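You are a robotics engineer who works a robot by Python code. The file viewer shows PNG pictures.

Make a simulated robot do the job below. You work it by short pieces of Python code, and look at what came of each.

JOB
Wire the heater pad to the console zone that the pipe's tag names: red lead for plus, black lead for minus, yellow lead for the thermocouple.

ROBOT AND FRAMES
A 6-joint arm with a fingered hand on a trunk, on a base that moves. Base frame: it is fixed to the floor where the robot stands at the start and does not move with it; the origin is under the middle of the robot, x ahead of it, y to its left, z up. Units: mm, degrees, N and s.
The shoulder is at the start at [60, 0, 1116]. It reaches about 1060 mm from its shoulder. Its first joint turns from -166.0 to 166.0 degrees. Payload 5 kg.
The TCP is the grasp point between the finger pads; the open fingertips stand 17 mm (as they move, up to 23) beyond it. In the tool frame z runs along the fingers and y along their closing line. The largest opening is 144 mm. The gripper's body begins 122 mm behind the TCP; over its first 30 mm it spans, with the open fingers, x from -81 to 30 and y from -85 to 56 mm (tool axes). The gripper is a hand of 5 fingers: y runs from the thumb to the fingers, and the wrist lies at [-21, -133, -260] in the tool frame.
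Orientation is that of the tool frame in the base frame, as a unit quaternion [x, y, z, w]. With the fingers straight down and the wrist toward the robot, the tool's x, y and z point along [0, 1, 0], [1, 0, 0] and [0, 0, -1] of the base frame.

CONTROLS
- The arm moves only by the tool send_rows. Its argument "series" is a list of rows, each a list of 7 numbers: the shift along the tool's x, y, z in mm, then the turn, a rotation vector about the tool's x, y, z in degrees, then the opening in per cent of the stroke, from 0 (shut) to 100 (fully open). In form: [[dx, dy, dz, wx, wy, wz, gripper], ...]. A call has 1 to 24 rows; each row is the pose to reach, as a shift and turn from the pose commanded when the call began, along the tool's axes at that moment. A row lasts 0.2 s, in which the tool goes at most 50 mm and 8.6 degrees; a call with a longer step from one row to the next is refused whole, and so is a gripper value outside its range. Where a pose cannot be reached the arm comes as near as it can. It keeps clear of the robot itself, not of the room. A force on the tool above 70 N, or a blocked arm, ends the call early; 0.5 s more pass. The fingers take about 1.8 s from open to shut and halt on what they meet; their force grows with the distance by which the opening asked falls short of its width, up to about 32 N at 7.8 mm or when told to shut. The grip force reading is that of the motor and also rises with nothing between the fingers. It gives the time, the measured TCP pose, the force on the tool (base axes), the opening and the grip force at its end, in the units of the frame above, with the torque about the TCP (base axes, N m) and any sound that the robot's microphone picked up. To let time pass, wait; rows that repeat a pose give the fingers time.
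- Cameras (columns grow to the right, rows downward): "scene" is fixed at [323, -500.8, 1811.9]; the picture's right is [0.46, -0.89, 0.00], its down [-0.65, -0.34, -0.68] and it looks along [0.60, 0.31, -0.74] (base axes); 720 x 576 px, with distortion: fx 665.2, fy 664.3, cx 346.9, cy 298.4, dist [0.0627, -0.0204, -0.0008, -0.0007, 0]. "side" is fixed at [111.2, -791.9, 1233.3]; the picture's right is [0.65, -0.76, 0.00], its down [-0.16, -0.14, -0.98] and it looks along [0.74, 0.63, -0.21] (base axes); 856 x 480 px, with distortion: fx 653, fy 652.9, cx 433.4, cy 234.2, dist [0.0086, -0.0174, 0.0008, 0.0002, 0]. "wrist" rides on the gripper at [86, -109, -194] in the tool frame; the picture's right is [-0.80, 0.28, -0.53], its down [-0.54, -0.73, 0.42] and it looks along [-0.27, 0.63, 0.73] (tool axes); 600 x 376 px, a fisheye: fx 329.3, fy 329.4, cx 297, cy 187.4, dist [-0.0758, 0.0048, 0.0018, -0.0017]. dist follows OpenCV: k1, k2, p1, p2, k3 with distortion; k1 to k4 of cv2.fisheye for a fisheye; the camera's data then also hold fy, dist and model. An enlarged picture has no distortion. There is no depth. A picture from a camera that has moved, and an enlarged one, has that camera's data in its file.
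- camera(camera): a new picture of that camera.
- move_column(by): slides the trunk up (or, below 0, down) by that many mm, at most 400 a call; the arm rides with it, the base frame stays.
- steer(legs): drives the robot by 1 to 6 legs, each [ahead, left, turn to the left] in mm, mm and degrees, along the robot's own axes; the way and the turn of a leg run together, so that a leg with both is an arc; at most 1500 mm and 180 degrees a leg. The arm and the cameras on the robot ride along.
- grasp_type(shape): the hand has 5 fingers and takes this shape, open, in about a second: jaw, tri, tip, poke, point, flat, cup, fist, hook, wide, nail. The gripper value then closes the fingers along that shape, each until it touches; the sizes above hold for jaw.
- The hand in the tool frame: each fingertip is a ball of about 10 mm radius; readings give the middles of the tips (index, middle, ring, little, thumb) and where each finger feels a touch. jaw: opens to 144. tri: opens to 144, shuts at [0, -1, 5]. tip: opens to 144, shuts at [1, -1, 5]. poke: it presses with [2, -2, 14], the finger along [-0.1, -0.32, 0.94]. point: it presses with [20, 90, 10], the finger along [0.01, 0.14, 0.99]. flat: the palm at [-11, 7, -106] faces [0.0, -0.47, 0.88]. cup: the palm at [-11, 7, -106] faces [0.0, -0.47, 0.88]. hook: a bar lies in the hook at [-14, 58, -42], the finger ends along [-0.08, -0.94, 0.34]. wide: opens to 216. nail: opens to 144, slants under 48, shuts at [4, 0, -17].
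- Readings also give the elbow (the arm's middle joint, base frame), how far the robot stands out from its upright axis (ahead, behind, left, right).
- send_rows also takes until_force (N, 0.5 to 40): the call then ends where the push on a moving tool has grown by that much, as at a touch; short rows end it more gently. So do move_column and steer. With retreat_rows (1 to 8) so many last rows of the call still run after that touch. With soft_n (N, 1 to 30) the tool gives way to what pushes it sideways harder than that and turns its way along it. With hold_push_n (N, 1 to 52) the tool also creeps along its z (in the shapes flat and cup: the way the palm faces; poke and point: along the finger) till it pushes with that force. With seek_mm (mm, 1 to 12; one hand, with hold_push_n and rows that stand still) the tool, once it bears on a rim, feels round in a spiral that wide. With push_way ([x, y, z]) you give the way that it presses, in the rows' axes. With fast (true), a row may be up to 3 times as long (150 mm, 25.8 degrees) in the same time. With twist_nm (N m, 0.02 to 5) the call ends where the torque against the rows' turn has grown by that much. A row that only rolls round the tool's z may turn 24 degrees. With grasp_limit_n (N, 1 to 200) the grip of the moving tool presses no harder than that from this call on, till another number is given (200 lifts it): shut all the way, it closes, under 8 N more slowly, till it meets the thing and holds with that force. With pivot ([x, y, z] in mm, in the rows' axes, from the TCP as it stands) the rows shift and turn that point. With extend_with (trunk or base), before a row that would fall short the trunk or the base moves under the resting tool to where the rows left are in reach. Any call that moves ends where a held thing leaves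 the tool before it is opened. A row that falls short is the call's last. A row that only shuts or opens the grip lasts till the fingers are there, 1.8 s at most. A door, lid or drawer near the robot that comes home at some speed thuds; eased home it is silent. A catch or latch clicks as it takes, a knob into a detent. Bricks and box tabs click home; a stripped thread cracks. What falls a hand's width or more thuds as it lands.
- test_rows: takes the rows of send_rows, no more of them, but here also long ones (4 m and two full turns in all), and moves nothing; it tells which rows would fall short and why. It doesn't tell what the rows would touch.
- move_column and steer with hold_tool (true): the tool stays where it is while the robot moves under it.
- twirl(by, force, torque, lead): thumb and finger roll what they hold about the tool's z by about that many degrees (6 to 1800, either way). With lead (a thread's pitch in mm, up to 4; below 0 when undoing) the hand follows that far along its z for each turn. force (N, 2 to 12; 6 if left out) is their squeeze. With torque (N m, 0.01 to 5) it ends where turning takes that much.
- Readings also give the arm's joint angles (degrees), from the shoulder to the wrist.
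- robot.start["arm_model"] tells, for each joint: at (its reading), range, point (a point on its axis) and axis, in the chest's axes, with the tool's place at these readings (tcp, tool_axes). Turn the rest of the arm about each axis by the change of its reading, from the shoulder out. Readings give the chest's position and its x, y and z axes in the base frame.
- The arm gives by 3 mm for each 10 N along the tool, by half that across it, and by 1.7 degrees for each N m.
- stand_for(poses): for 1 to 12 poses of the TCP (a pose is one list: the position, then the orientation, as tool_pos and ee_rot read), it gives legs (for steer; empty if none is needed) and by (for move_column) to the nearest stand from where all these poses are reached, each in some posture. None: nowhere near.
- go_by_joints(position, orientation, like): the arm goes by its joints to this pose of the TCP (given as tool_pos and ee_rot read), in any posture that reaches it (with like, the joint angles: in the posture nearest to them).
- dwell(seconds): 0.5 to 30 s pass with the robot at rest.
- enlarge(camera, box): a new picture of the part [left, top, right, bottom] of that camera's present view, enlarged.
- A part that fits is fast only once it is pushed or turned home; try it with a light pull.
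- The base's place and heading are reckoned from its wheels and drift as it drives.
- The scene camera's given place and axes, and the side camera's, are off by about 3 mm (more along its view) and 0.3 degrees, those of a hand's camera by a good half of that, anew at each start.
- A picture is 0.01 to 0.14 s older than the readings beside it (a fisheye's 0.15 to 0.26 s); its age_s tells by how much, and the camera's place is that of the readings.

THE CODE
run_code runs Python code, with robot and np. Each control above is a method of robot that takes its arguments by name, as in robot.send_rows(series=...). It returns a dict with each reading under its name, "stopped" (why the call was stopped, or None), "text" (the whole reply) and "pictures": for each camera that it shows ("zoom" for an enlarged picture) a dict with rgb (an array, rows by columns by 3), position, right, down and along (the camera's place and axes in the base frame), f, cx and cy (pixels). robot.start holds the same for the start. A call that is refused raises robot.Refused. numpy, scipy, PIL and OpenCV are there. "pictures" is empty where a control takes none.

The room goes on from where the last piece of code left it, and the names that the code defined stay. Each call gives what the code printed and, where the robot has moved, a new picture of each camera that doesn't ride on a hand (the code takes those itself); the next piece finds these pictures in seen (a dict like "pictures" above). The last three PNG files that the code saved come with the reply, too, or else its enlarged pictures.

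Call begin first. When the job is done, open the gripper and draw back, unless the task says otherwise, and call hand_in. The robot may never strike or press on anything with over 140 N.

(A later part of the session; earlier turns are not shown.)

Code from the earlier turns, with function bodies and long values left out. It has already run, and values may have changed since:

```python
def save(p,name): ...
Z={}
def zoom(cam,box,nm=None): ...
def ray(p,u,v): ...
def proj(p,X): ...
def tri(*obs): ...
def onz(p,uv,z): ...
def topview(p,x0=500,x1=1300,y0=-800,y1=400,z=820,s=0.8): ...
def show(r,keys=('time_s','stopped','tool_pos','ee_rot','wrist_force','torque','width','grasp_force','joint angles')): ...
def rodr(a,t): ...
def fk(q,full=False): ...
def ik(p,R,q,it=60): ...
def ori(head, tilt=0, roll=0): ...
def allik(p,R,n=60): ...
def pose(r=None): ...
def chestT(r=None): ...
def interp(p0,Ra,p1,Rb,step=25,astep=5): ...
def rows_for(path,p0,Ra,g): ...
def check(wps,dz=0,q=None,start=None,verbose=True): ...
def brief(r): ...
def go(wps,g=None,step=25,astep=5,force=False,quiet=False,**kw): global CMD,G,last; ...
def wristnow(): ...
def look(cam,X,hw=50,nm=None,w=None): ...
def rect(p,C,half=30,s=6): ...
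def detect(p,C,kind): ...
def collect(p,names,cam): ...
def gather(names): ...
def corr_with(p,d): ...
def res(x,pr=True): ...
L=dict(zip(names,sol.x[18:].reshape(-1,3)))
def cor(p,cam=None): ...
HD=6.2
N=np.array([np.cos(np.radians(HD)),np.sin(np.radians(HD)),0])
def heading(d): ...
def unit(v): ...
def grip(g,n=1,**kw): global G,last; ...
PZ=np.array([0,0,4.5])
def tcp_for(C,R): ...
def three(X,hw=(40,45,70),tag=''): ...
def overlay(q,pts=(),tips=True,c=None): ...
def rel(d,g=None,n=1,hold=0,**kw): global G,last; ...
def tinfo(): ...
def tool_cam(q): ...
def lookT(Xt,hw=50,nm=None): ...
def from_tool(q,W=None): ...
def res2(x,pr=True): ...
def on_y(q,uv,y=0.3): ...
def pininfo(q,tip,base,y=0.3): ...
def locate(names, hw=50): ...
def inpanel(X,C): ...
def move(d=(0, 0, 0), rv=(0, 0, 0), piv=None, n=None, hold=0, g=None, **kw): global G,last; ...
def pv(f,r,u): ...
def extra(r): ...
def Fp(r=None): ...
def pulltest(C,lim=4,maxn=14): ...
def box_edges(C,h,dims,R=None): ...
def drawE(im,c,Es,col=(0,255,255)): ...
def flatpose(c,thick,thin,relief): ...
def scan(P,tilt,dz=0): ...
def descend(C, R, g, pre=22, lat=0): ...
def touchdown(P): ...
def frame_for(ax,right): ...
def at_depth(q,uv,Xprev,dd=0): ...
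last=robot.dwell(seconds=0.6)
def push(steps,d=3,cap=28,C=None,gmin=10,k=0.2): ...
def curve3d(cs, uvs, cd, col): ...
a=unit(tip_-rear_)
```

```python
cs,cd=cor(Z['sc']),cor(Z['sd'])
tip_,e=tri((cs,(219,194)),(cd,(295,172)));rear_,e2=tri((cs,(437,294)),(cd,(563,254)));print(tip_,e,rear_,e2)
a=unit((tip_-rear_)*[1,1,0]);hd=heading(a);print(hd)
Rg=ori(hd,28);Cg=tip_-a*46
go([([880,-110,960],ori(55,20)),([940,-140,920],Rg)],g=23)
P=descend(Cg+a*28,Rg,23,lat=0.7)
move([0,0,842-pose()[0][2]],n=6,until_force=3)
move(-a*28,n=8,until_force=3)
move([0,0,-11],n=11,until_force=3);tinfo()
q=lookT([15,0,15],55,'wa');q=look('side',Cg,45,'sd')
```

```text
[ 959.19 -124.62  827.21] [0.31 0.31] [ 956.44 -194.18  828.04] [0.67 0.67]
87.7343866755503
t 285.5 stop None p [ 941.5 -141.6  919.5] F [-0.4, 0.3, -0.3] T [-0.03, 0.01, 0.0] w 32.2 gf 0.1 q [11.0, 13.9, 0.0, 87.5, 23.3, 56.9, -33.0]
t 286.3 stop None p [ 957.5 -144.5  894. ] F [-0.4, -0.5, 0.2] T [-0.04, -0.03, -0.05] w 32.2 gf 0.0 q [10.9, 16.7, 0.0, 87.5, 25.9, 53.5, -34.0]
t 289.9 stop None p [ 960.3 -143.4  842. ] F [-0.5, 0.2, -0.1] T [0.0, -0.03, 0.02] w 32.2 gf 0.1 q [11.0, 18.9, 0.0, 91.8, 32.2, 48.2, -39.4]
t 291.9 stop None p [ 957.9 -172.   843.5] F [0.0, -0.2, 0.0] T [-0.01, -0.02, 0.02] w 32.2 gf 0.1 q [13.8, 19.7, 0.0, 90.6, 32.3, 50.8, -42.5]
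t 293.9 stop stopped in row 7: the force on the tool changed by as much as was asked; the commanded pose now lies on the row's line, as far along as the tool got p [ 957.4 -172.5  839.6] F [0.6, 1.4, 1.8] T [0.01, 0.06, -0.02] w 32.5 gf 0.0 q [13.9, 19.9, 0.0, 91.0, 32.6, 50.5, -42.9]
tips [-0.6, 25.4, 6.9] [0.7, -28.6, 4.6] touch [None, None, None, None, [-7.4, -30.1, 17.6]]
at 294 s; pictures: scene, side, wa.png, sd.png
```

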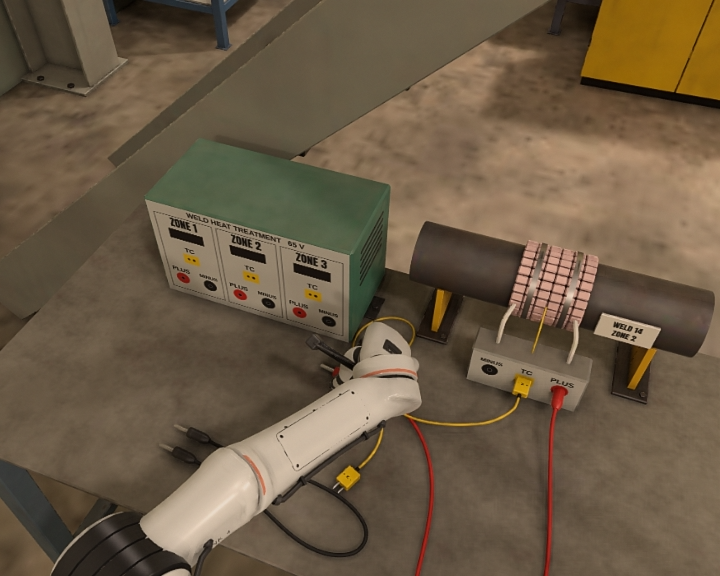

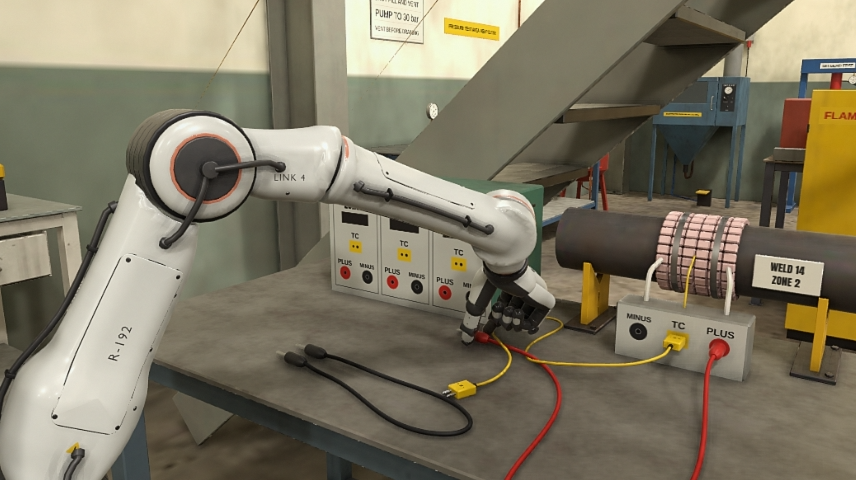

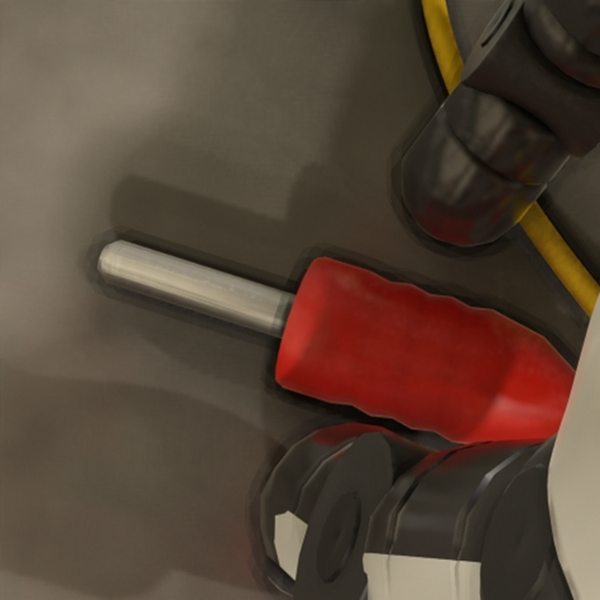

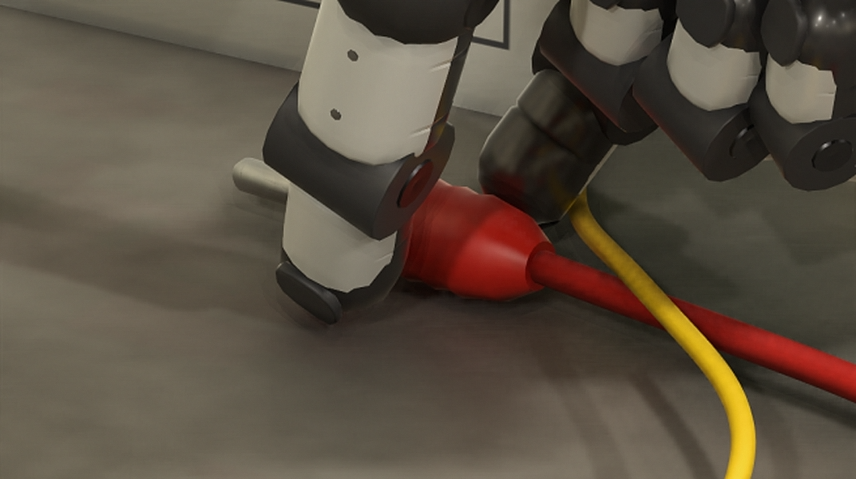

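```python
grip(16,2);brief(last)
move([0,0,-2.2],n=2,hold=2);tinfo()
grip(0,4,grasp_limit_n=6);brief(last);tinfo()
q=lookT([15,0,15],50,'r_tab')
move(a*10+[0,0,10],n=5,hold=2);tinfo()
grip(0,3,grasp_limit_n=11);brief(last);tinfo()
q=lookT([15,0,15],50,'wa');q=look('side',pose()[0],50,'sd')
```

```text
t 295.2 stop None p [ 957.4 -172.8  840.1] F [-0.19, 0.02, 0.72] T [-0.04, 0.04, 0.05] w 22.4 gf 5.7 q [13.9, 19.8, 0.0, 91.0, 32.7, 50.4, -43.0]
t 296.1 stop None p [ 957.4 -172.3  839.1] F [-0.14, -0.19, 3.14] T [0.02, 0.06, 0.01] w 18.5 gf 2.3 q [13.9, 19.9, 0.0, 91.1, 32.8, 50.3, -43.0]
tips [1.3, 18.5, 6.5] [1.6, -18.9, 4.0] touch [[-0.2, 10.7, 7.2], None, None, None, [-7.5, -20.2, 15.3]]
t 297.1 stop None p [ 957.8 -172.1  838. ] F [-0.58, -0.36, 3.61] T [-0.04, 0.1, 0.02] w 19.2 gf 6.0 q [13.9, 19.9, 0.0, 91.1, 32.7, 50.4, -43.0]
tips [1.3, 17.6, 4.6] [0.4, -18.9, 2.8] touch [[0.8, 8.9, 6.4], None, None, None, [-4.0, -13.7, 11.0]]
t 298.6 stop None p [ 959.2 -162.   845.3] F [-0.04, -0.17, -0.02] T [-0.02, -0.01, 0.01] w 19.0 gf 6.0 q [12.8, 19.1, 0.0, 90.9, 31.8, 50.1, -41.0]
tips [1.3, 17.6, 4.6] [0.1, -17.6, 3.2] touch [[0.0, 8.7, 5.8], None, None, None, [-0.4, -9.7, 7.3]]
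t 299.3 stop None p [ 959.1 -162.   845.2] F [-0.14, -0.35, -0.17] T [0.03, -0.01, -0.01] w 16.3 gf 11.3 q [12.8, 19.1, 0.0, 90.9, 31.8, 50.1, -41.0]
tips [2.3, 15.8, 5.3] [1.4, -17.1, 4.6] touch [[1.1, 9.1, 5.1], None, None, None, [-0.9, -8.4, 7.5]]
at 299 s; pictures: scene, side, r_tab.png, wa.png, sd.png
```

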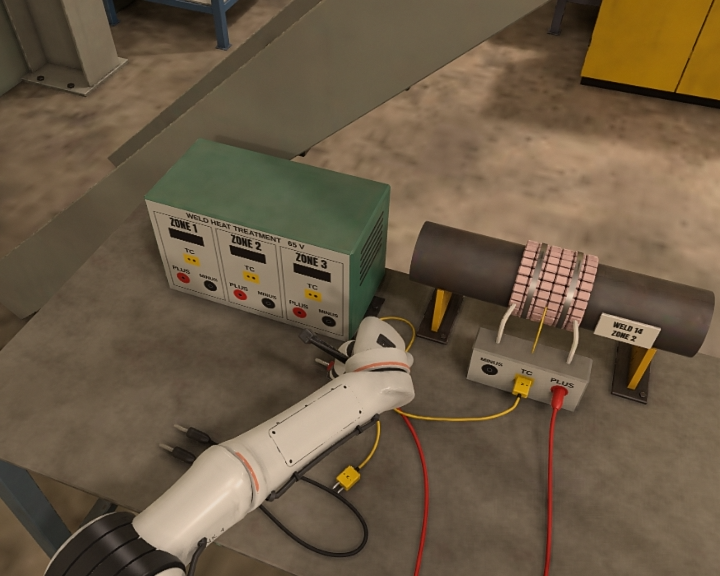

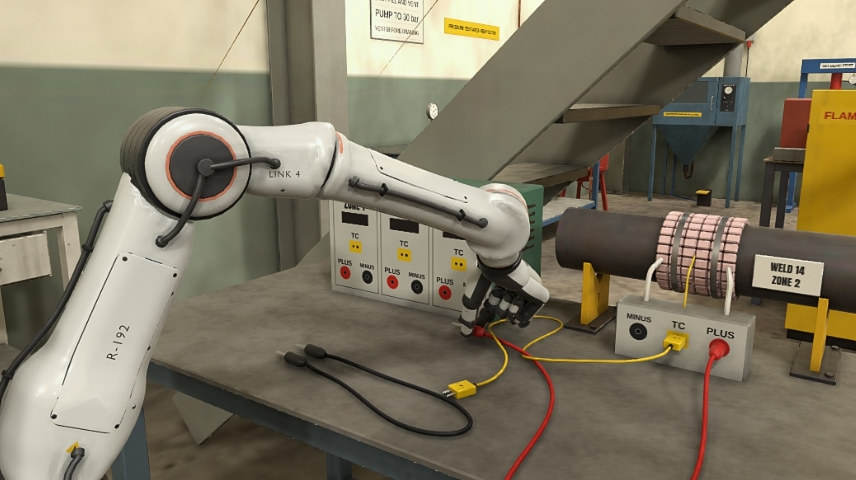

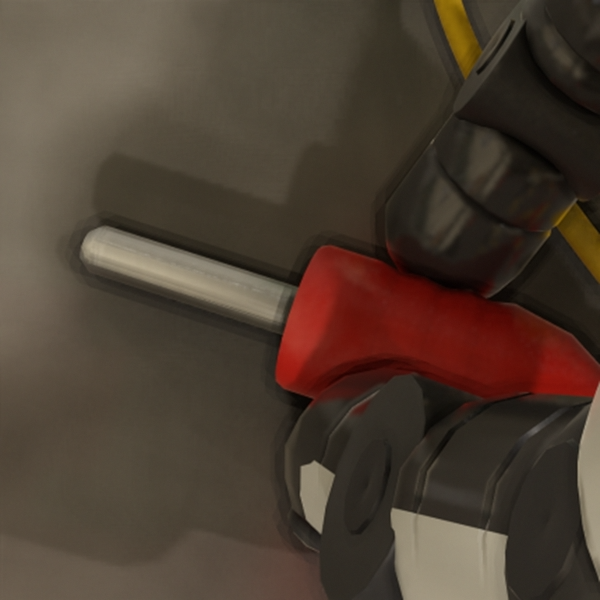

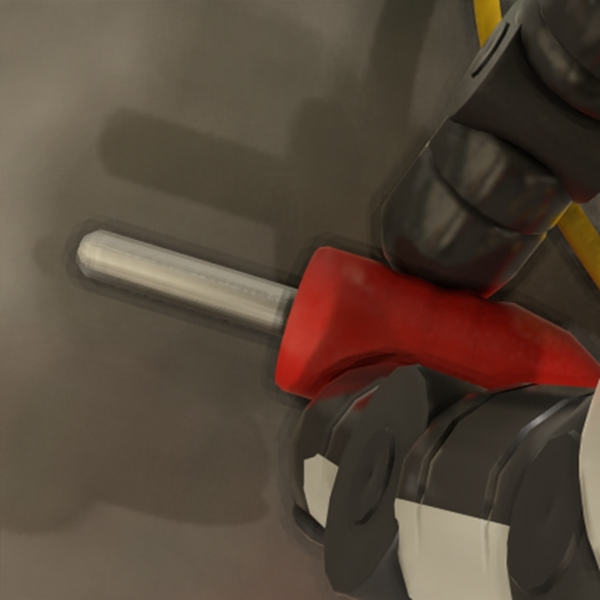

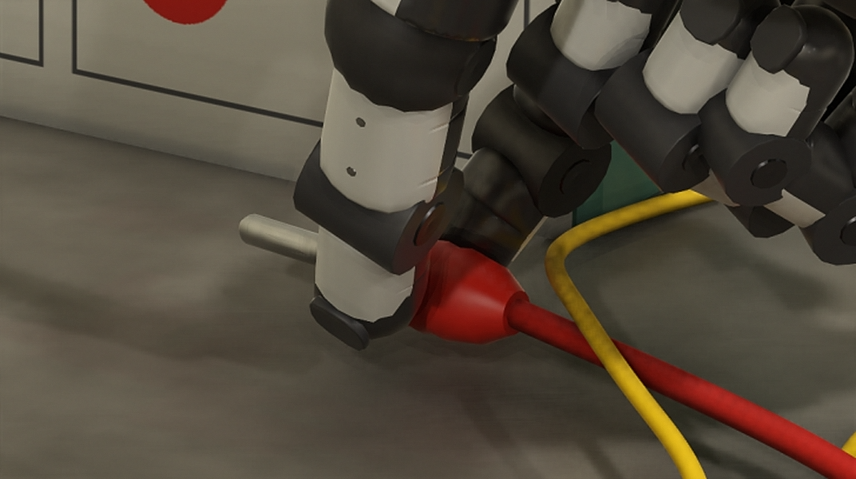

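```python
def carry(wps,step=8,astep=2.5):
    for w_ in wps:
        go([w_],step=step,astep=astep);tinfo()
        if last['stopped']: return False
    return True
ok=carry([([935,-100,847],ori(86,28)),([900,-20,847],ori(75,28)),([885,45,850],ori(50,28))])
q=lookT([15,0,15],50,'wa')
```

```text
t 301.6 stop None p [934.7 -99.3 847. ] F [0.1, 0.4, -0.8] T [-0.05, 0.01, -0.02] w 15.7 gf 10.8 q [6.1, 12.9, 0.0, 98.8, 31.2, 42.0, -30.9]
tips [2.3, 15.8, 5.3] [1.4, -17.1, 4.6] touch [[0.7, 8.7, 6.0], None, None, None, [-1.1, -8.8, 7.8]]
t 304.1 stop None p [898.2 -19.  848.2] F [-0.3, -0.8, -1.6] T [-0.02, -0.05, 0.02] w 16.1 gf 11.1 q [-6.8, 4.1, 0.0, 109.7, 12.4, 26.5, 9.7]
tips [2.3, 15.8, 5.3] [0.6, -16.8, 3.0] touch [[1.4, 9.1, 6.9], None, None, None, [0.3, -9.4, 6.7]]
t 306.8 stop None p [886.1  44.6 850.6] F [0.6, -1.2, -0.1] T [-0.03, 0.0, 0.06] w 16.1 gf 11.3 q [-25.6, 4.0, 0.0, 109.6, -53.9, 39.9, 94.0]
tips [2.3, 15.8, 5.3] [1.0, -15.4, 3.6] touch [[0.2, 8.9, 7.2], None, None, None, [-0.4, -8.0, 7.1]]
at 307 s; pictures: scene, side, wa.png
```

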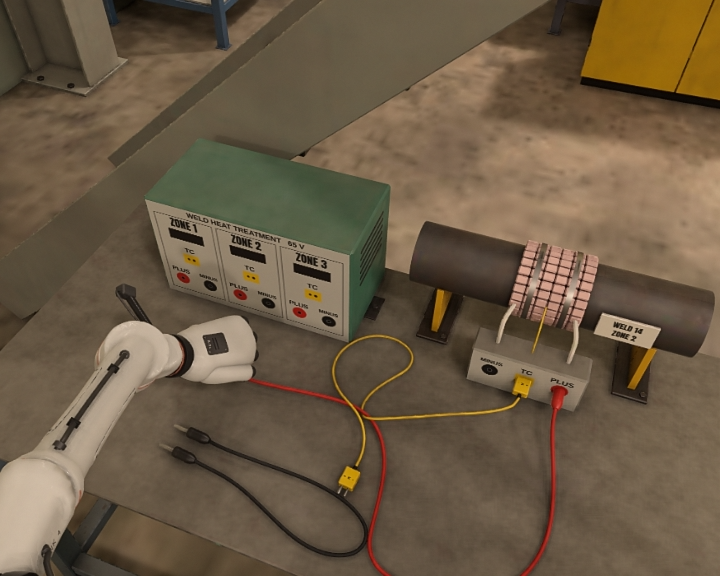

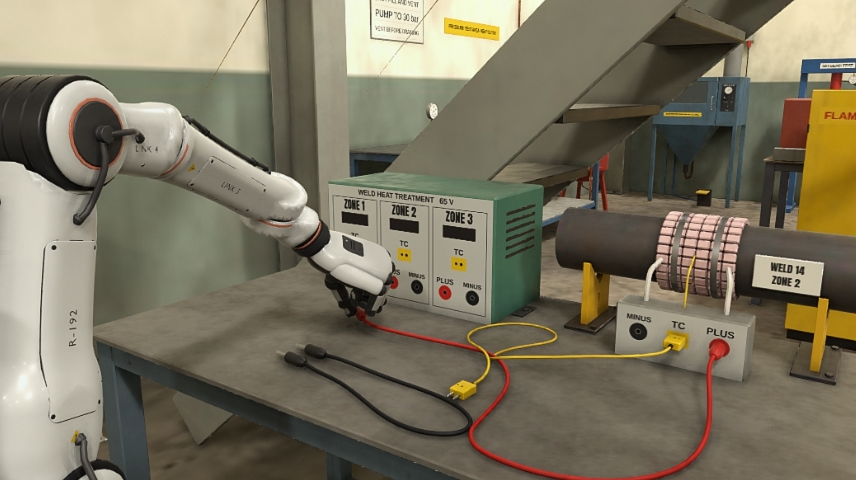

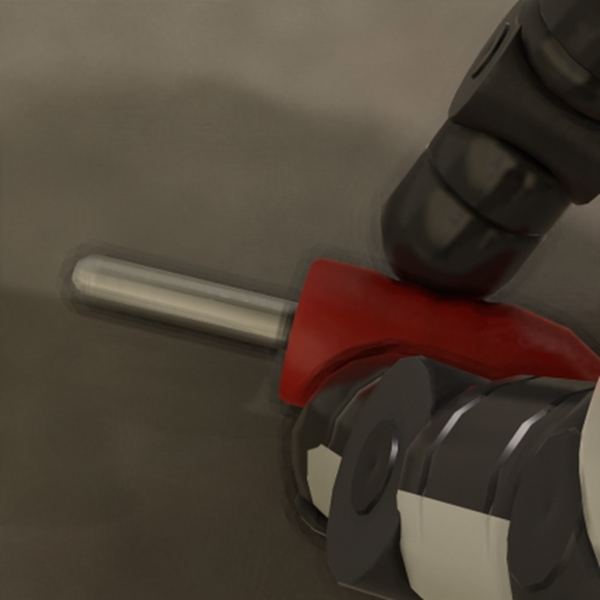

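```python
Ri=ori(HD-3,28)
ok=carry([([925,135,855],ori(55,28)),([915,110,868],ori(25,28)),(L['cP']-N*85+[0,0,10],Ri)])
last=robot.dwell(seconds=0.5)
q=lookT([15,0,15],50,'wa');q=look('side',pose()[0]+N*15,40,'sd');q=look('scene',pose()[0]+N*25,36,'sc')
```

```text
t 310.5 stop None p [925.8 133.  855.5] F [0.1, -1.1, -0.2] T [0.02, 0.04, 0.04] w 15.8 gf 10.9 q [-30.9, 14.6, 0.0, 95.8, -52.8, 42.9, 91.4]
tips [2.3, 15.8, 5.3] [1.0, -15.4, 3.6] touch [[0.3, 9.0, 8.4], None, None, None, [0.3, -7.8, 6.2]]
STOPPED stopped in row 4: the held thing left the tool; the commanded pose is now the measured one
t 311.7 stop stopped in row 4: the held thing left the tool; the commanded pose is now the measured one p [924.1 128.9 855.9] F [0.2, -0.7, -0.1] T [-0.04, 0.04, 0.0] w 3.3 gf 0.1 q [-32.0, 15.1, 0.0, 94.9, -56.3, 47.5, 95.5]
tips [0.7, 12.3, 6.4] [0.2, -12.1, 3.4] touch None
at 312 s; pictures: scene, side, wa.png, sd.png, sc.png
```

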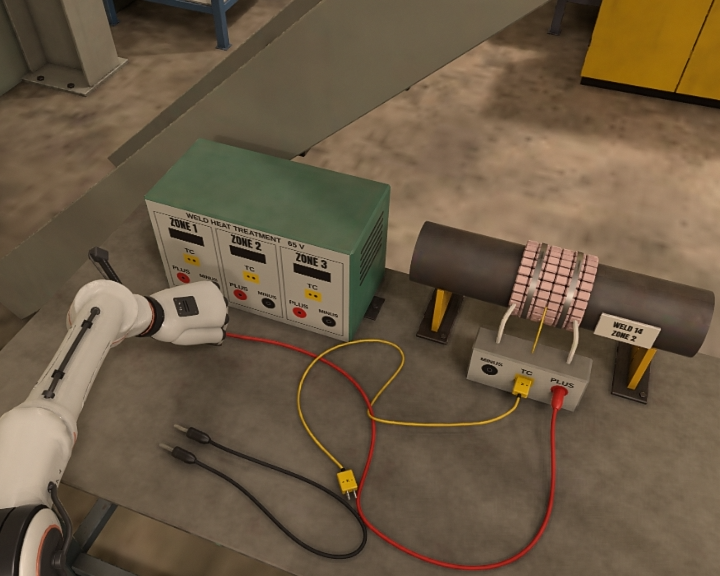

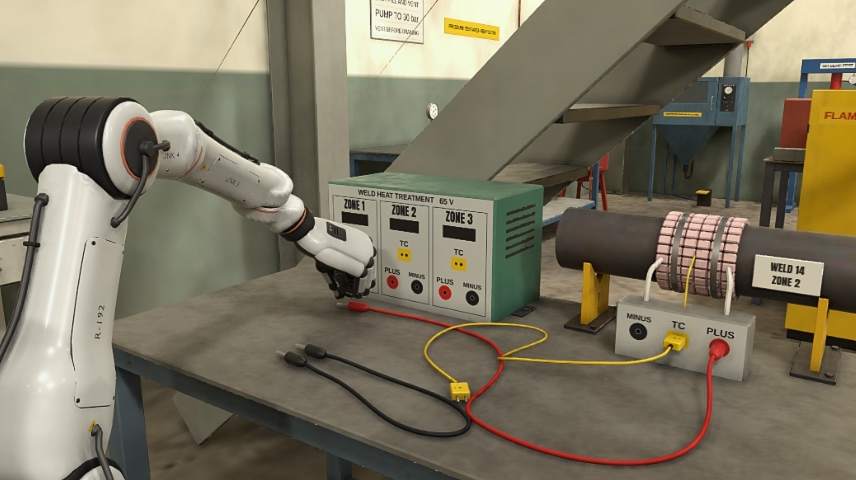

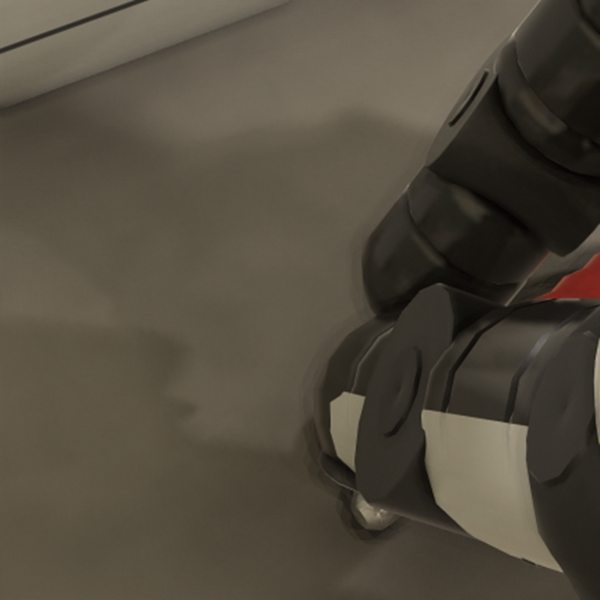

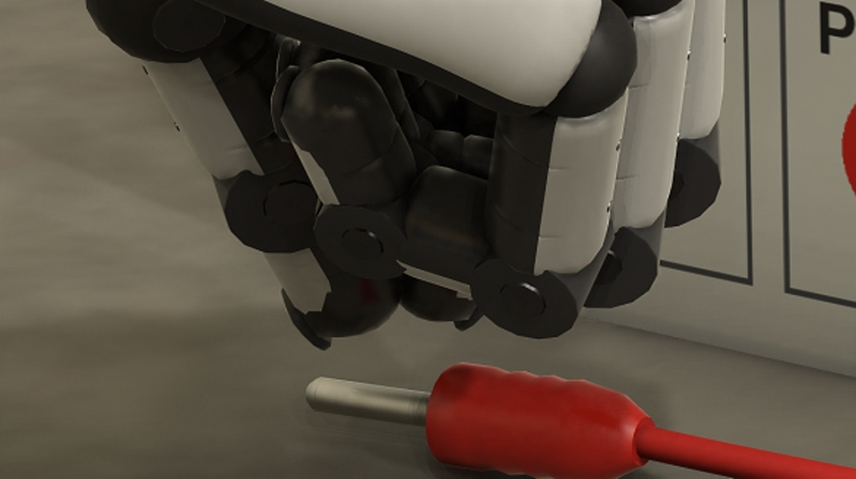

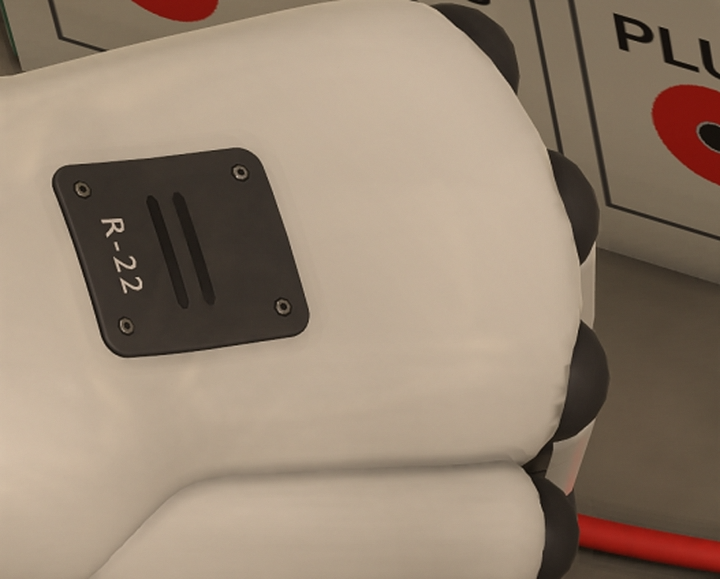

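```python
move([0,0,40],n=4)
go([([830,120,980],ori(20,20))],g=23)
q=look('scene',[915,110,825],55,'sc');q=look('side',[915,110,828],45,'sd')
w=wristnow();save(w,'w.png')
```

```text
t 313.5 stop None p [924.2 129.5 896.8] F [-0.4, -0.3, -0.1] T [-0.03, 0.03, -0.03] w 0.3 gf 11.4 q [-32.0, 13.7, 0.0, 91.0, -53.8, 52.2, 88.9]
t 315.5 stop None p [831.2 121.3 977.9] F [-0.2, 0.0, -1.1] T [0.02, 0.0, 0.01] w 30.9 gf 0.0 q [-43.7, 17.3, 0.0, 72.4, -76.0, 108.5, 85.6]
at 316 s; pictures: scene, side, sc.png, sd.png, w.png
```

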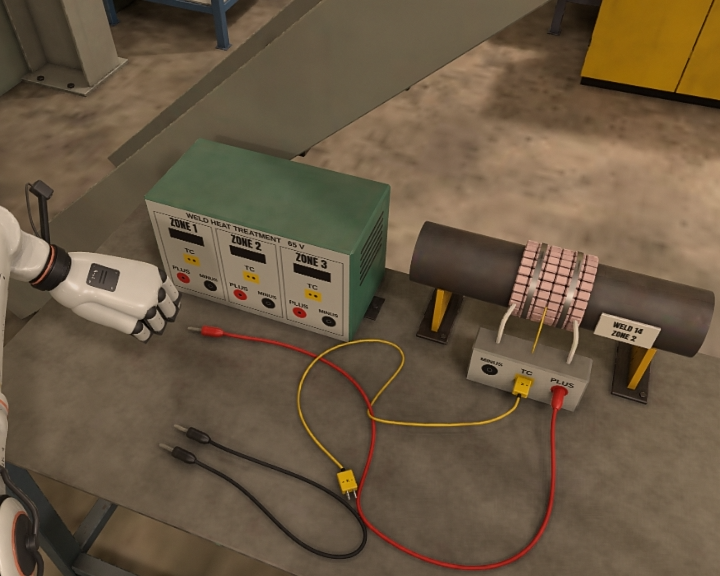

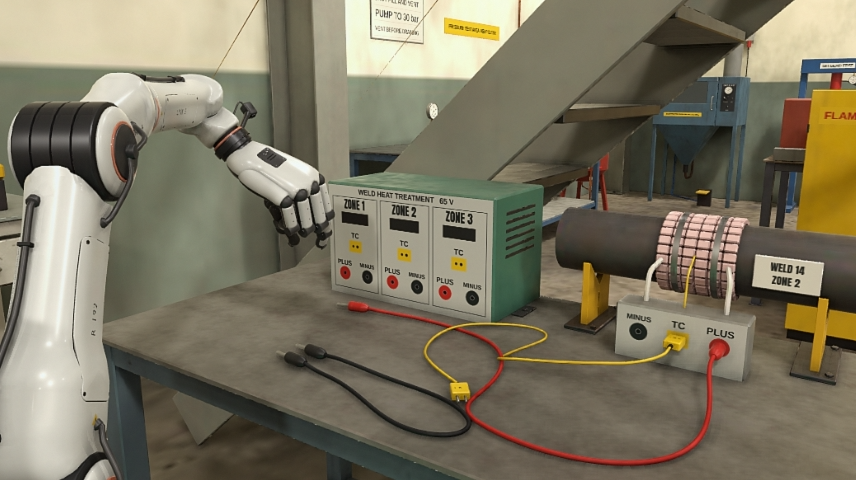

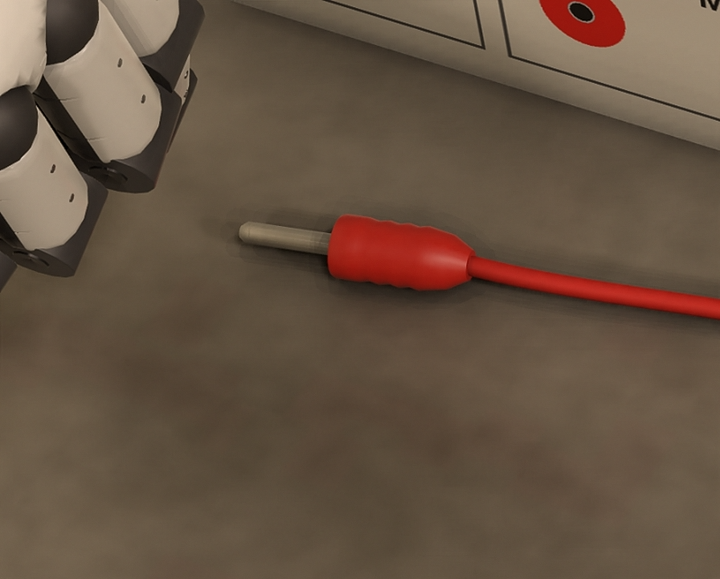

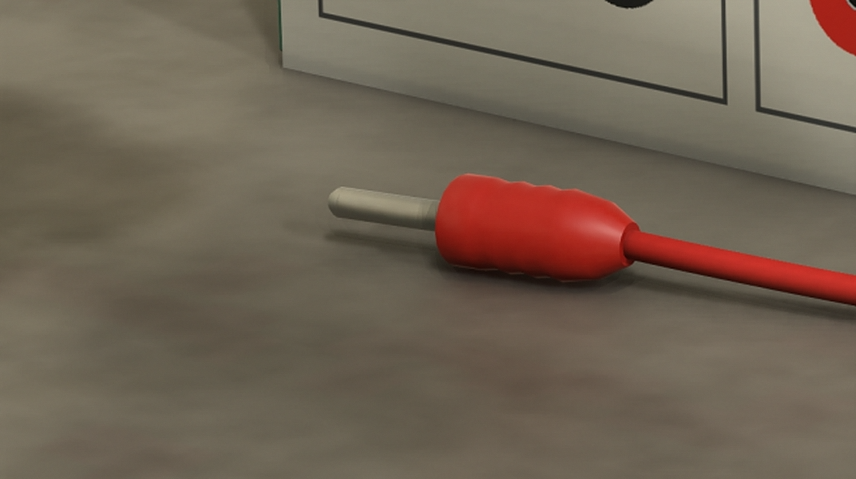

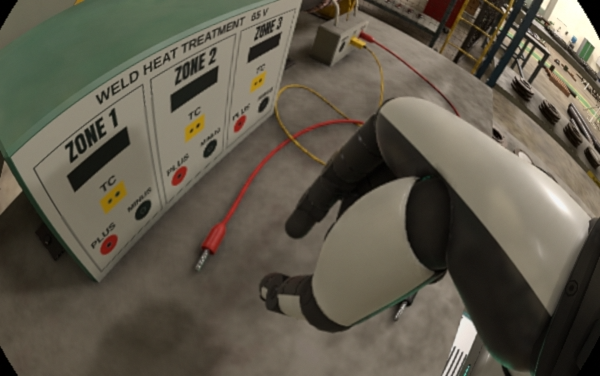

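```python
cs,cd=cor(Z['sc']),cor(Z['sd'])
tip_,e=tri((cs,(245,233)),(cd,(337,202)));rear_,e2=tri((cs,(471,266)),(cd,(631,244)));print(tip_,e,rear_,e2)
a=unit((tip_-rear_)*[1,1,0]);hd=heading(a);print(hd)
Rg=ori(hd,26);Cg=tip_-a*47
wp=[([860,80,960],ori(60,15)),(Cg+[0,0,80],Rg),(Cg+[0,0,10],Rg),([900,100,840],ori(80,26)),([880,110,840],ori(55,26)),([900,80,840],ori(20,26)),([940,75,870],ori(6,26))]
check(wp)
```

```text
[917.92 142.47 827.59] [0.05 0.05] [938.33  76.96 827.69] [0.01 0.01]
107.30201856388804
   [860.  80. 960.] [-30.28   5.52   0.    88.61 -48.2   67.73  56.39] smin 85 maxstep 4 True
   [931.9   97.59 907.59] [-10.6   20.74   0.    79.3   19.83  55.7  -29.1 ] smin 85 maxstep 8 True
   [931.9   97.59 837.59] [-10.61  22.64   0.    86.49  28.04  47.11 -34.53] smin 85 maxstep 2 True
   [900. 100. 840.] [-19.72  10.06   0.   103.06  -5.41  26.28  30.81] smin 53 maxstep 13 True
   [880. 110. 840.] [-31.36   8.57   0.   104.89 -54.32  42.49  92.74] smin 53 maxstep 12 True
   [900.  80. 840.] [-36.75  20.21   0.    89.54 -69.75  78.66 111.56] smin 53 maxstep 4 True
   [940.  75. 870.] [-35.74  31.76   0.    68.33 -74.89  98.9  105.39] smin 53 maxstep 6 True
at 316 s; pictures: none, as the robot has not moved
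```

```python
Rg=ori(96,24)
go([([860,80,960],ori(60,15)),(Cg+[-10,0,90],Rg)],g=24)
P=descend(Cg,Rg,24,lat=0.5)
touchdown(P)
q=lookT([15,0,15],55,'wa')
grip(0,4,grasp_limit_n=8);brief(last);tinfo()
q=lookT([15,0,15],55,'wb')
```

```text
t 319.9 stop None p [919.7  95.  918. ] F [-0.3, -0.1, 0.2] T [0.02, -0.01, 0.01] w 31.7 gf 0.1 q [-14.6, 13.8, 0.0, 86.6, 8.7, 46.2, -6.6]
t 320.8 stop None p [933.8  97.9 895.9] F [-1.1, -0.4, 0.7] T [0.01, -0.03, 0.01] w 31.7 gf 0.0 q [-14.2, 16.8, 0.0, 85.5, 10.7, 45.1, -8.2]
t 324.0 stop None p [931.   94.8 843.9] F [0.1, 0.2, -0.1] T [-0.03, 0.05, -0.01] w 31.7 gf 0.1 q [-13.8, 17.9, 0.0, 91.7, 17.9, 37.1, -12.2]
t 326.4 stop stopped in row 9: the force on the tool changed by as much as was asked; the commanded pose now lies on the row's line, as far along as the tool got p [933.1  95.4 838.9] F [-0.1, -0.5, 1.3] T [-0.03, 0.04, -0.02] w 35.5 gf 0.1 q [-13.8, 18.3, 0.0, 91.8, 18.3, 36.7, -12.5]
z 838.9 expected 834.4109545593917
tips [0.1, 26.2, 5.2] [-0.4, -29.4, 4.2] touch [None, None, None, None, [-9.1, -30.7, 17.3]]
t 328.3 stop None p [933.2  95.4 838.8] F [-0.28, -0.11, 1.44] T [-0.03, 0.03, 0.01] w 12.8 gf 3.5 q [-13.8, 18.2, 0.0, 91.9, 18.4, 36.6, -12.5]
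tips [0.5, 16.0, 5.6] [1.5, -19.4, 4.3] touch [[-0.5, 8.7, 7.6], None, None, None, [-1.3, -12.9, 10.0]]
at 328 s; pictures: scene, side, wa.png, wb.png
```

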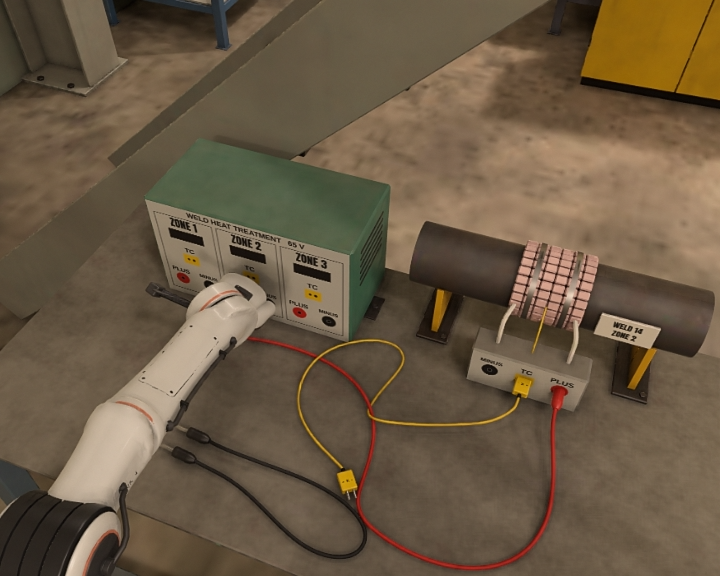

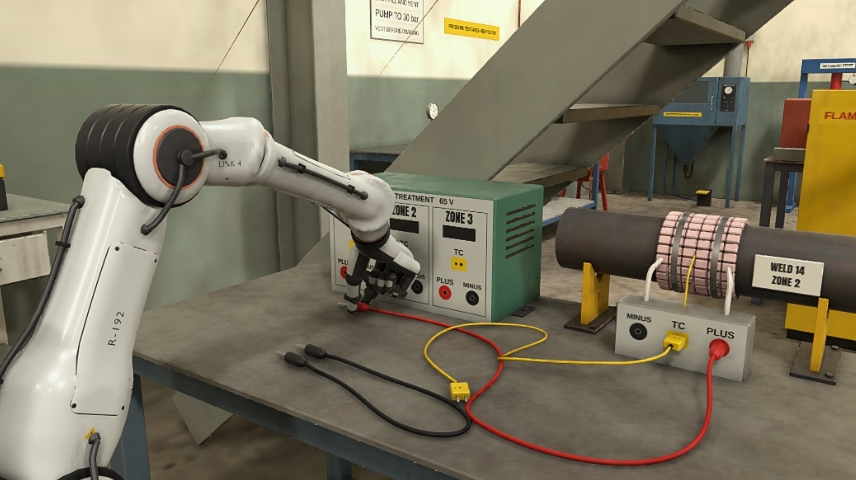

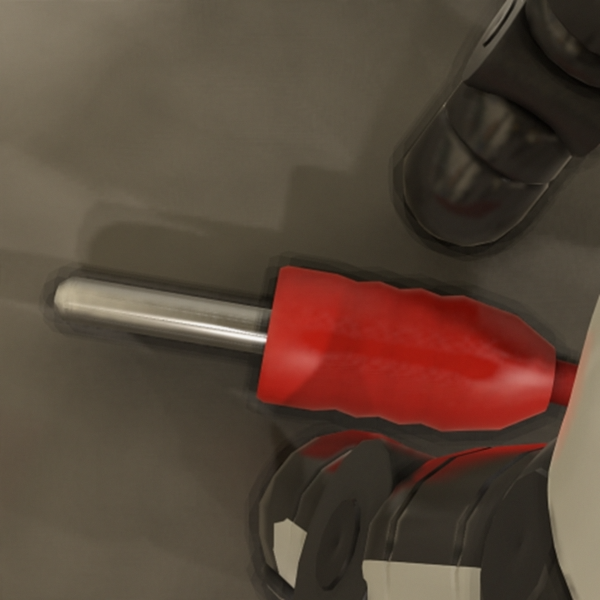

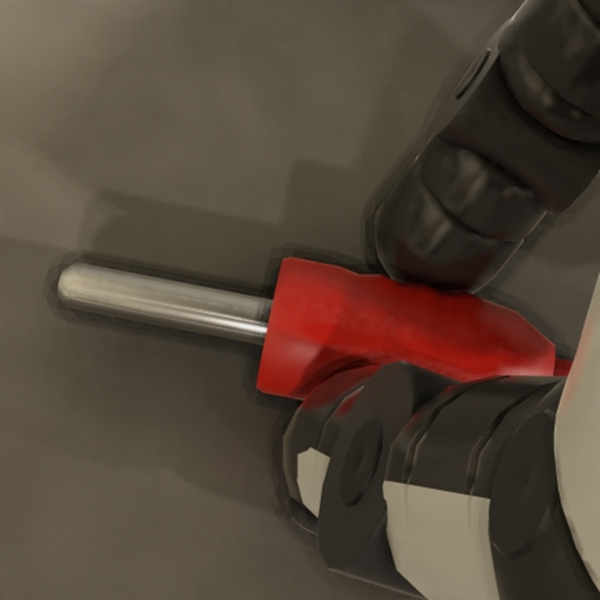

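```python
move([0,0,2],n=1)
grip(0,3,grasp_limit_n=12);brief(last);tinfo()
zc=pose()[0][2]
ok=carry([([860,85,zc+1],ori(96,24)),([795,50,zc+1],ori(94,24)),([785,-5,zc+1],ori(88,24))],step=10)
q=lookT([15,0,15],75,'wa');q=look('side',[750,-10,835],55,'sd')
```

```text
t 328.6 stop None p [933.3  95.4 839. ] F [-0.1, -0.1, -0.4] T [0.04, 0.02, -0.02] w 12.8 gf 3.4 q [-13.8, 18.2, 0.0, 91.8, 18.3, 36.7, -12.5]
t 329.3 stop None p [932.6  94.7 838.9] F [-0.01, -0.16, -0.23] T [-0.04, -0.02, 0.05] w 12.9 gf 5.3 q [-13.8, 18.2, 0.0, 91.8, 18.3, 36.6, -12.4]
tips [0.5, 16.0, 5.6] [1.5, -19.4, 4.3] touch [[0.0, 7.6, 7.5], None, None, None, [0.6, -10.1, 7.9]]
t 331.5 stop None p [859.9  85.5 840.1] F [0.8, -0.9, 0.1] T [0.0, 0.02, 0.04] w 12.9 gf 5.5 q [-14.8, 7.1, 0.0, 105.8, 20.5, 33.6, -13.1]
tips [0.5, 16.0, 5.6] [1.5, -19.4, 4.3] touch [[-0.1, 9.0, 7.4], None, None, None, [1.0, -11.1, 7.3]]
t 333.6 stop None p [793.5  49.6 839.8] F [0.0, -0.6, 0.9] T [0.05, -0.03, 0.02] w 12.9 gf 5.2 q [-13.3, -4.9, 0.0, 119.5, 21.2, 31.1, -11.9]
tips [0.5, 16.0, 5.6] [1.5, -19.4, 4.3] touch [[-1.6, 7.8, 7.6], None, None, None, [0.2, -10.8, 8.2]]
t 335.9 stop None p [785.6  -6.3 840.5] F [0.1, -0.6, 0.4] T [0.06, 0.01, 0.04] w 10.8 gf 4.8 q [-7.4, -9.6, 0.0, 124.1, 22.3, 31.1, -13.3]
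tips [0.7, 15.9, 6.5] [0.9, -17.7, 4.6] touch [[-0.8, 9.0, 9.2], None, None, None, [1.7, -10.6, 8.2]]
at 336 s; pictures: scene, side, wa.png, sd.png
```

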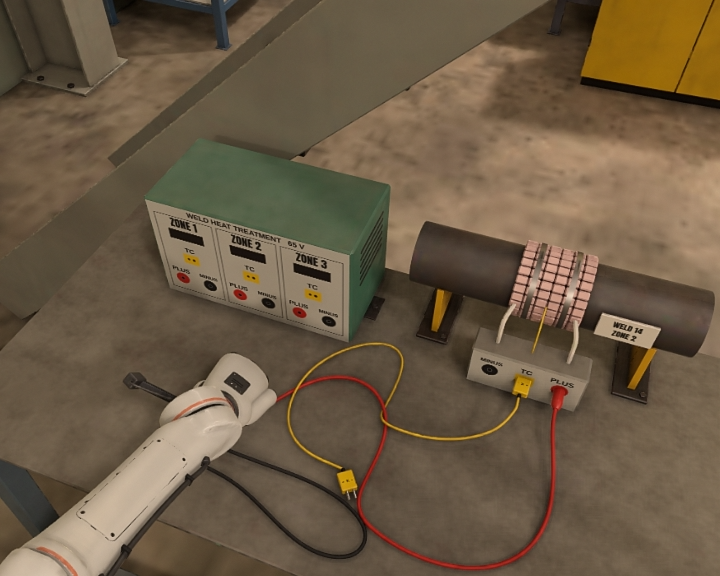

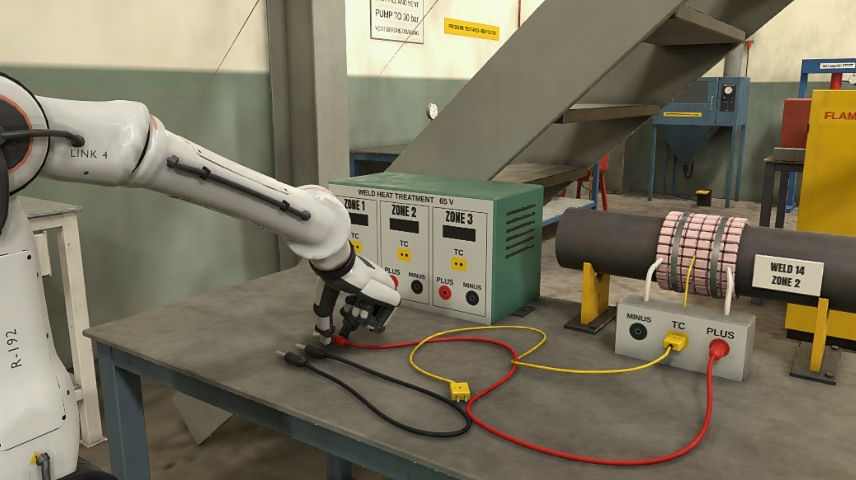

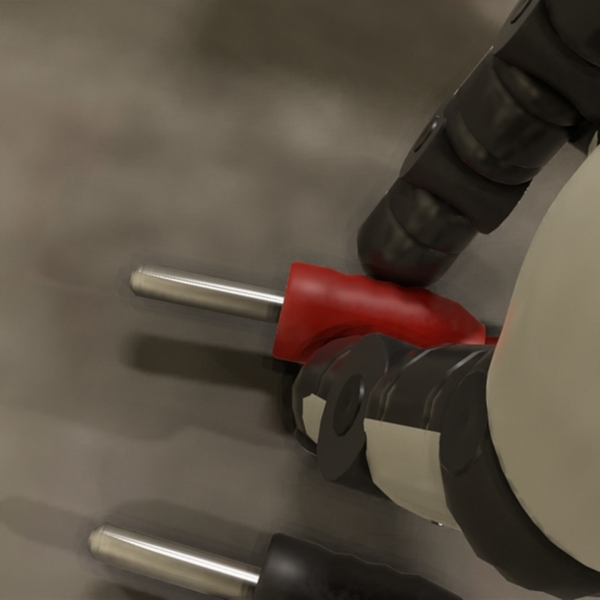

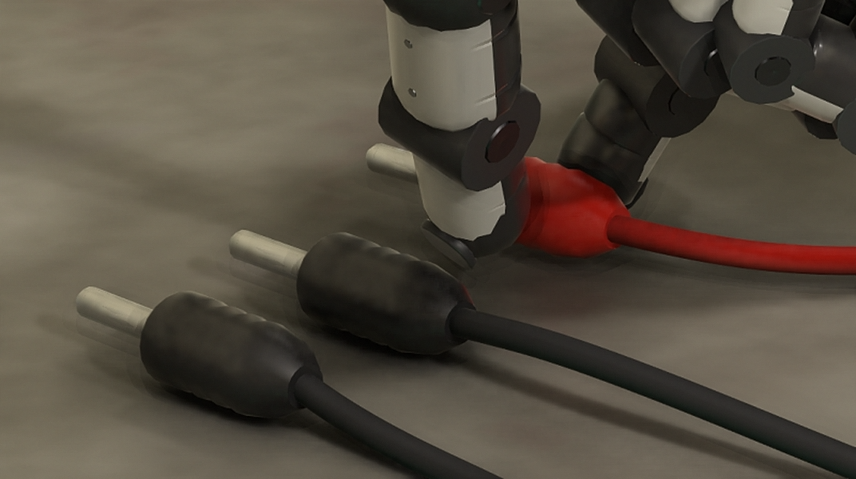

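```python
move([0,0,-6],n=6,until_force=2.5)
move([0,0,0.7],n=1)
grip(17,2);brief(last);tinfo()
move([0,0,0],rv=[0,0,14],piv=PZ,n=5,hold=1);tinfo()
q=lookT([15,0,15],65,'wa');q=look('side',[770,-10,835],55,'sd')
```

```text
t 337.3 stop stopped in row 4: the force on the tool changed by as much as was asked; the commanded pose now lies on the row's line, as far along as the tool got p [786.2  -5.8 839.4] F [-0.4, 0.4, 0.8] T [-0.03, -0.03, 0.03] w 10.7 gf 6.5 q [-7.6, -9.4, 0.0, 124.2, 22.0, 30.7, -12.6]
t 337.6 stop None p [786.2  -5.8 839.4] F [0.3, 0.2, 0.8] T [-0.05, 0.01, 0.05] w 10.9 gf 5.3 q [-7.6, -9.4, 0.0, 124.2, 22.0, 30.7, -12.6]
t 339.3 stop None p [786.2  -5.8 839.3] F [-0.05, -0.12, 0.4] T [0.0, -0.02, 0.01] w 26.5 gf 5.1 q [-7.6, -9.4, 0.0, 124.2, 22.0, 30.7, -12.5]
tips [1.4, 20.1, 5.4] [0.0, -19.9, 3.0] touch [[-2.3, 11.8, 8.1], None, None, None, [4.5, -13.8, 10.2]]
t 341.3 stop stopped in row 6: the held thing left the tool; the commanded pose is now the measured one p [787.6  -4.3 838.2] F [0.1, -0.1, 0.4] T [0.0, 0.0, 0.01] w 25.0 gf 0.0 q [-2.7, -4.3, 0.0, 119.2, 33.4, 43.1, -42.2]
tips [0.8, 21.8, 6.2] [0.0, -22.9, 4.0] touch None
at 341 s; pictures: scene, side, wa.png, sd.png
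```

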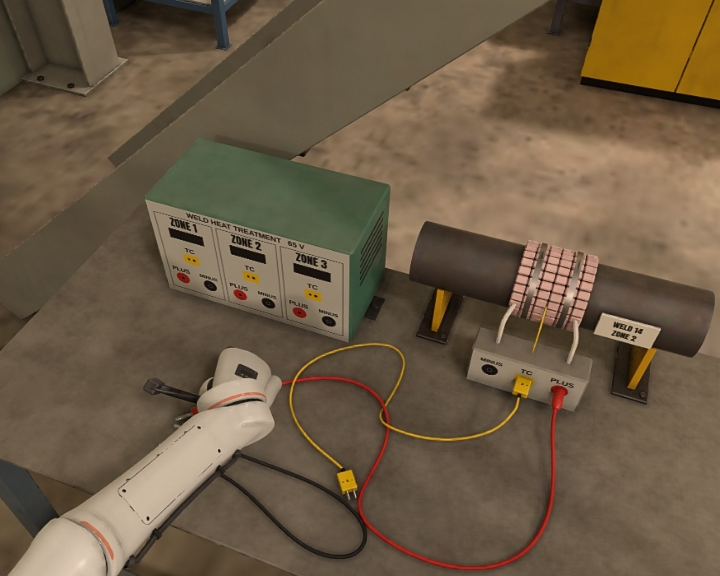

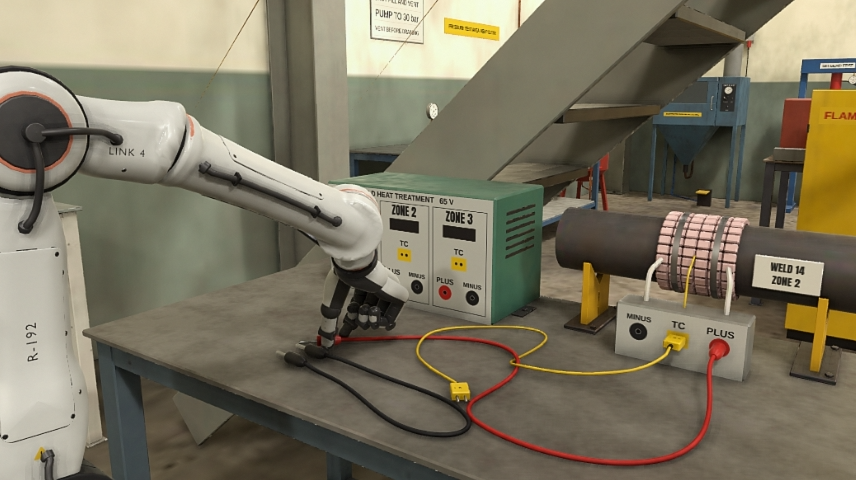

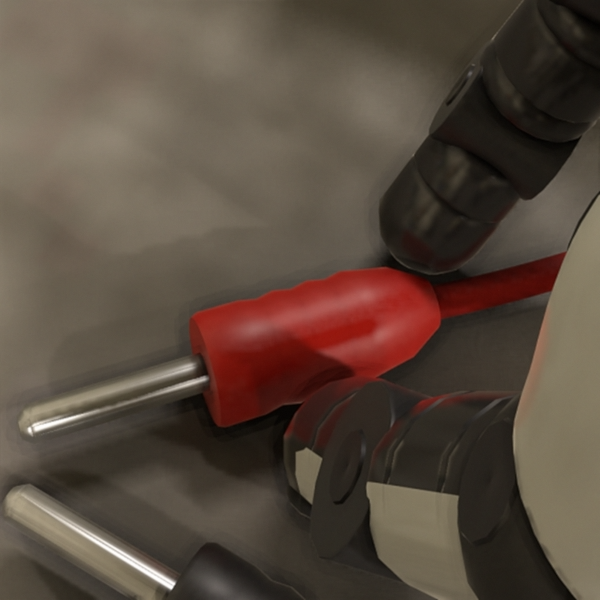

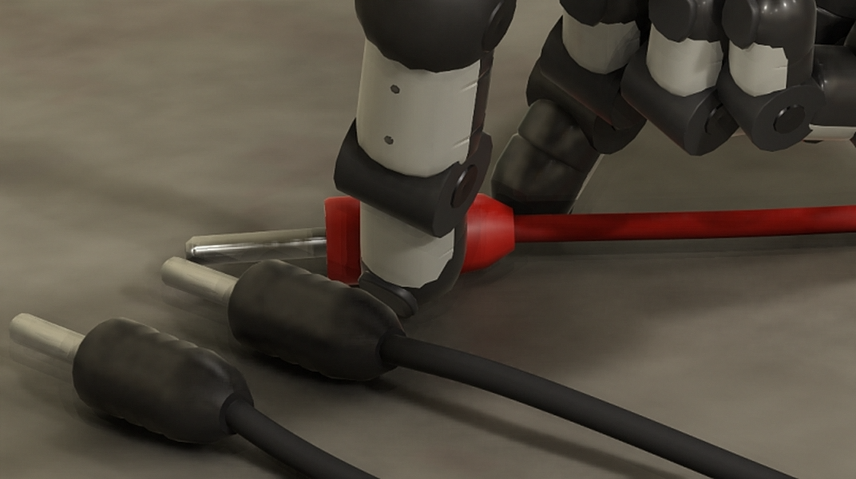

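```python
grip(23,2)
move([0,0,45],n=6)
go([([820,60,960],ori(60,15)),([830,150,1000],ori(20,15))])
q=look('scene',[740,0,825],55,'sc');q=look('side',[740,0,828],55,'sd')
```

```text
t 343.6 stop None p [785.6  -3.7 885.7] F [-0.4, 0.6, -0.2] T [-0.02, -0.01, 0.02] w 33.8 gf 0.1 q [-2.8, -6.6, 0.0, 114.8, 26.2, 48.9, -36.6]
t 347.6 stop None p [831.7 149.8 997.3] F [0.5, 0.0, 0.5] T [-0.03, 0.01, -0.01] w 33.8 gf 0.0 q [-45.0, 26.2, 0.0, 55.8, -83.2, 124.0, 70.1]
at 348 s; pictures: scene, side, sc.png, sd.png
```

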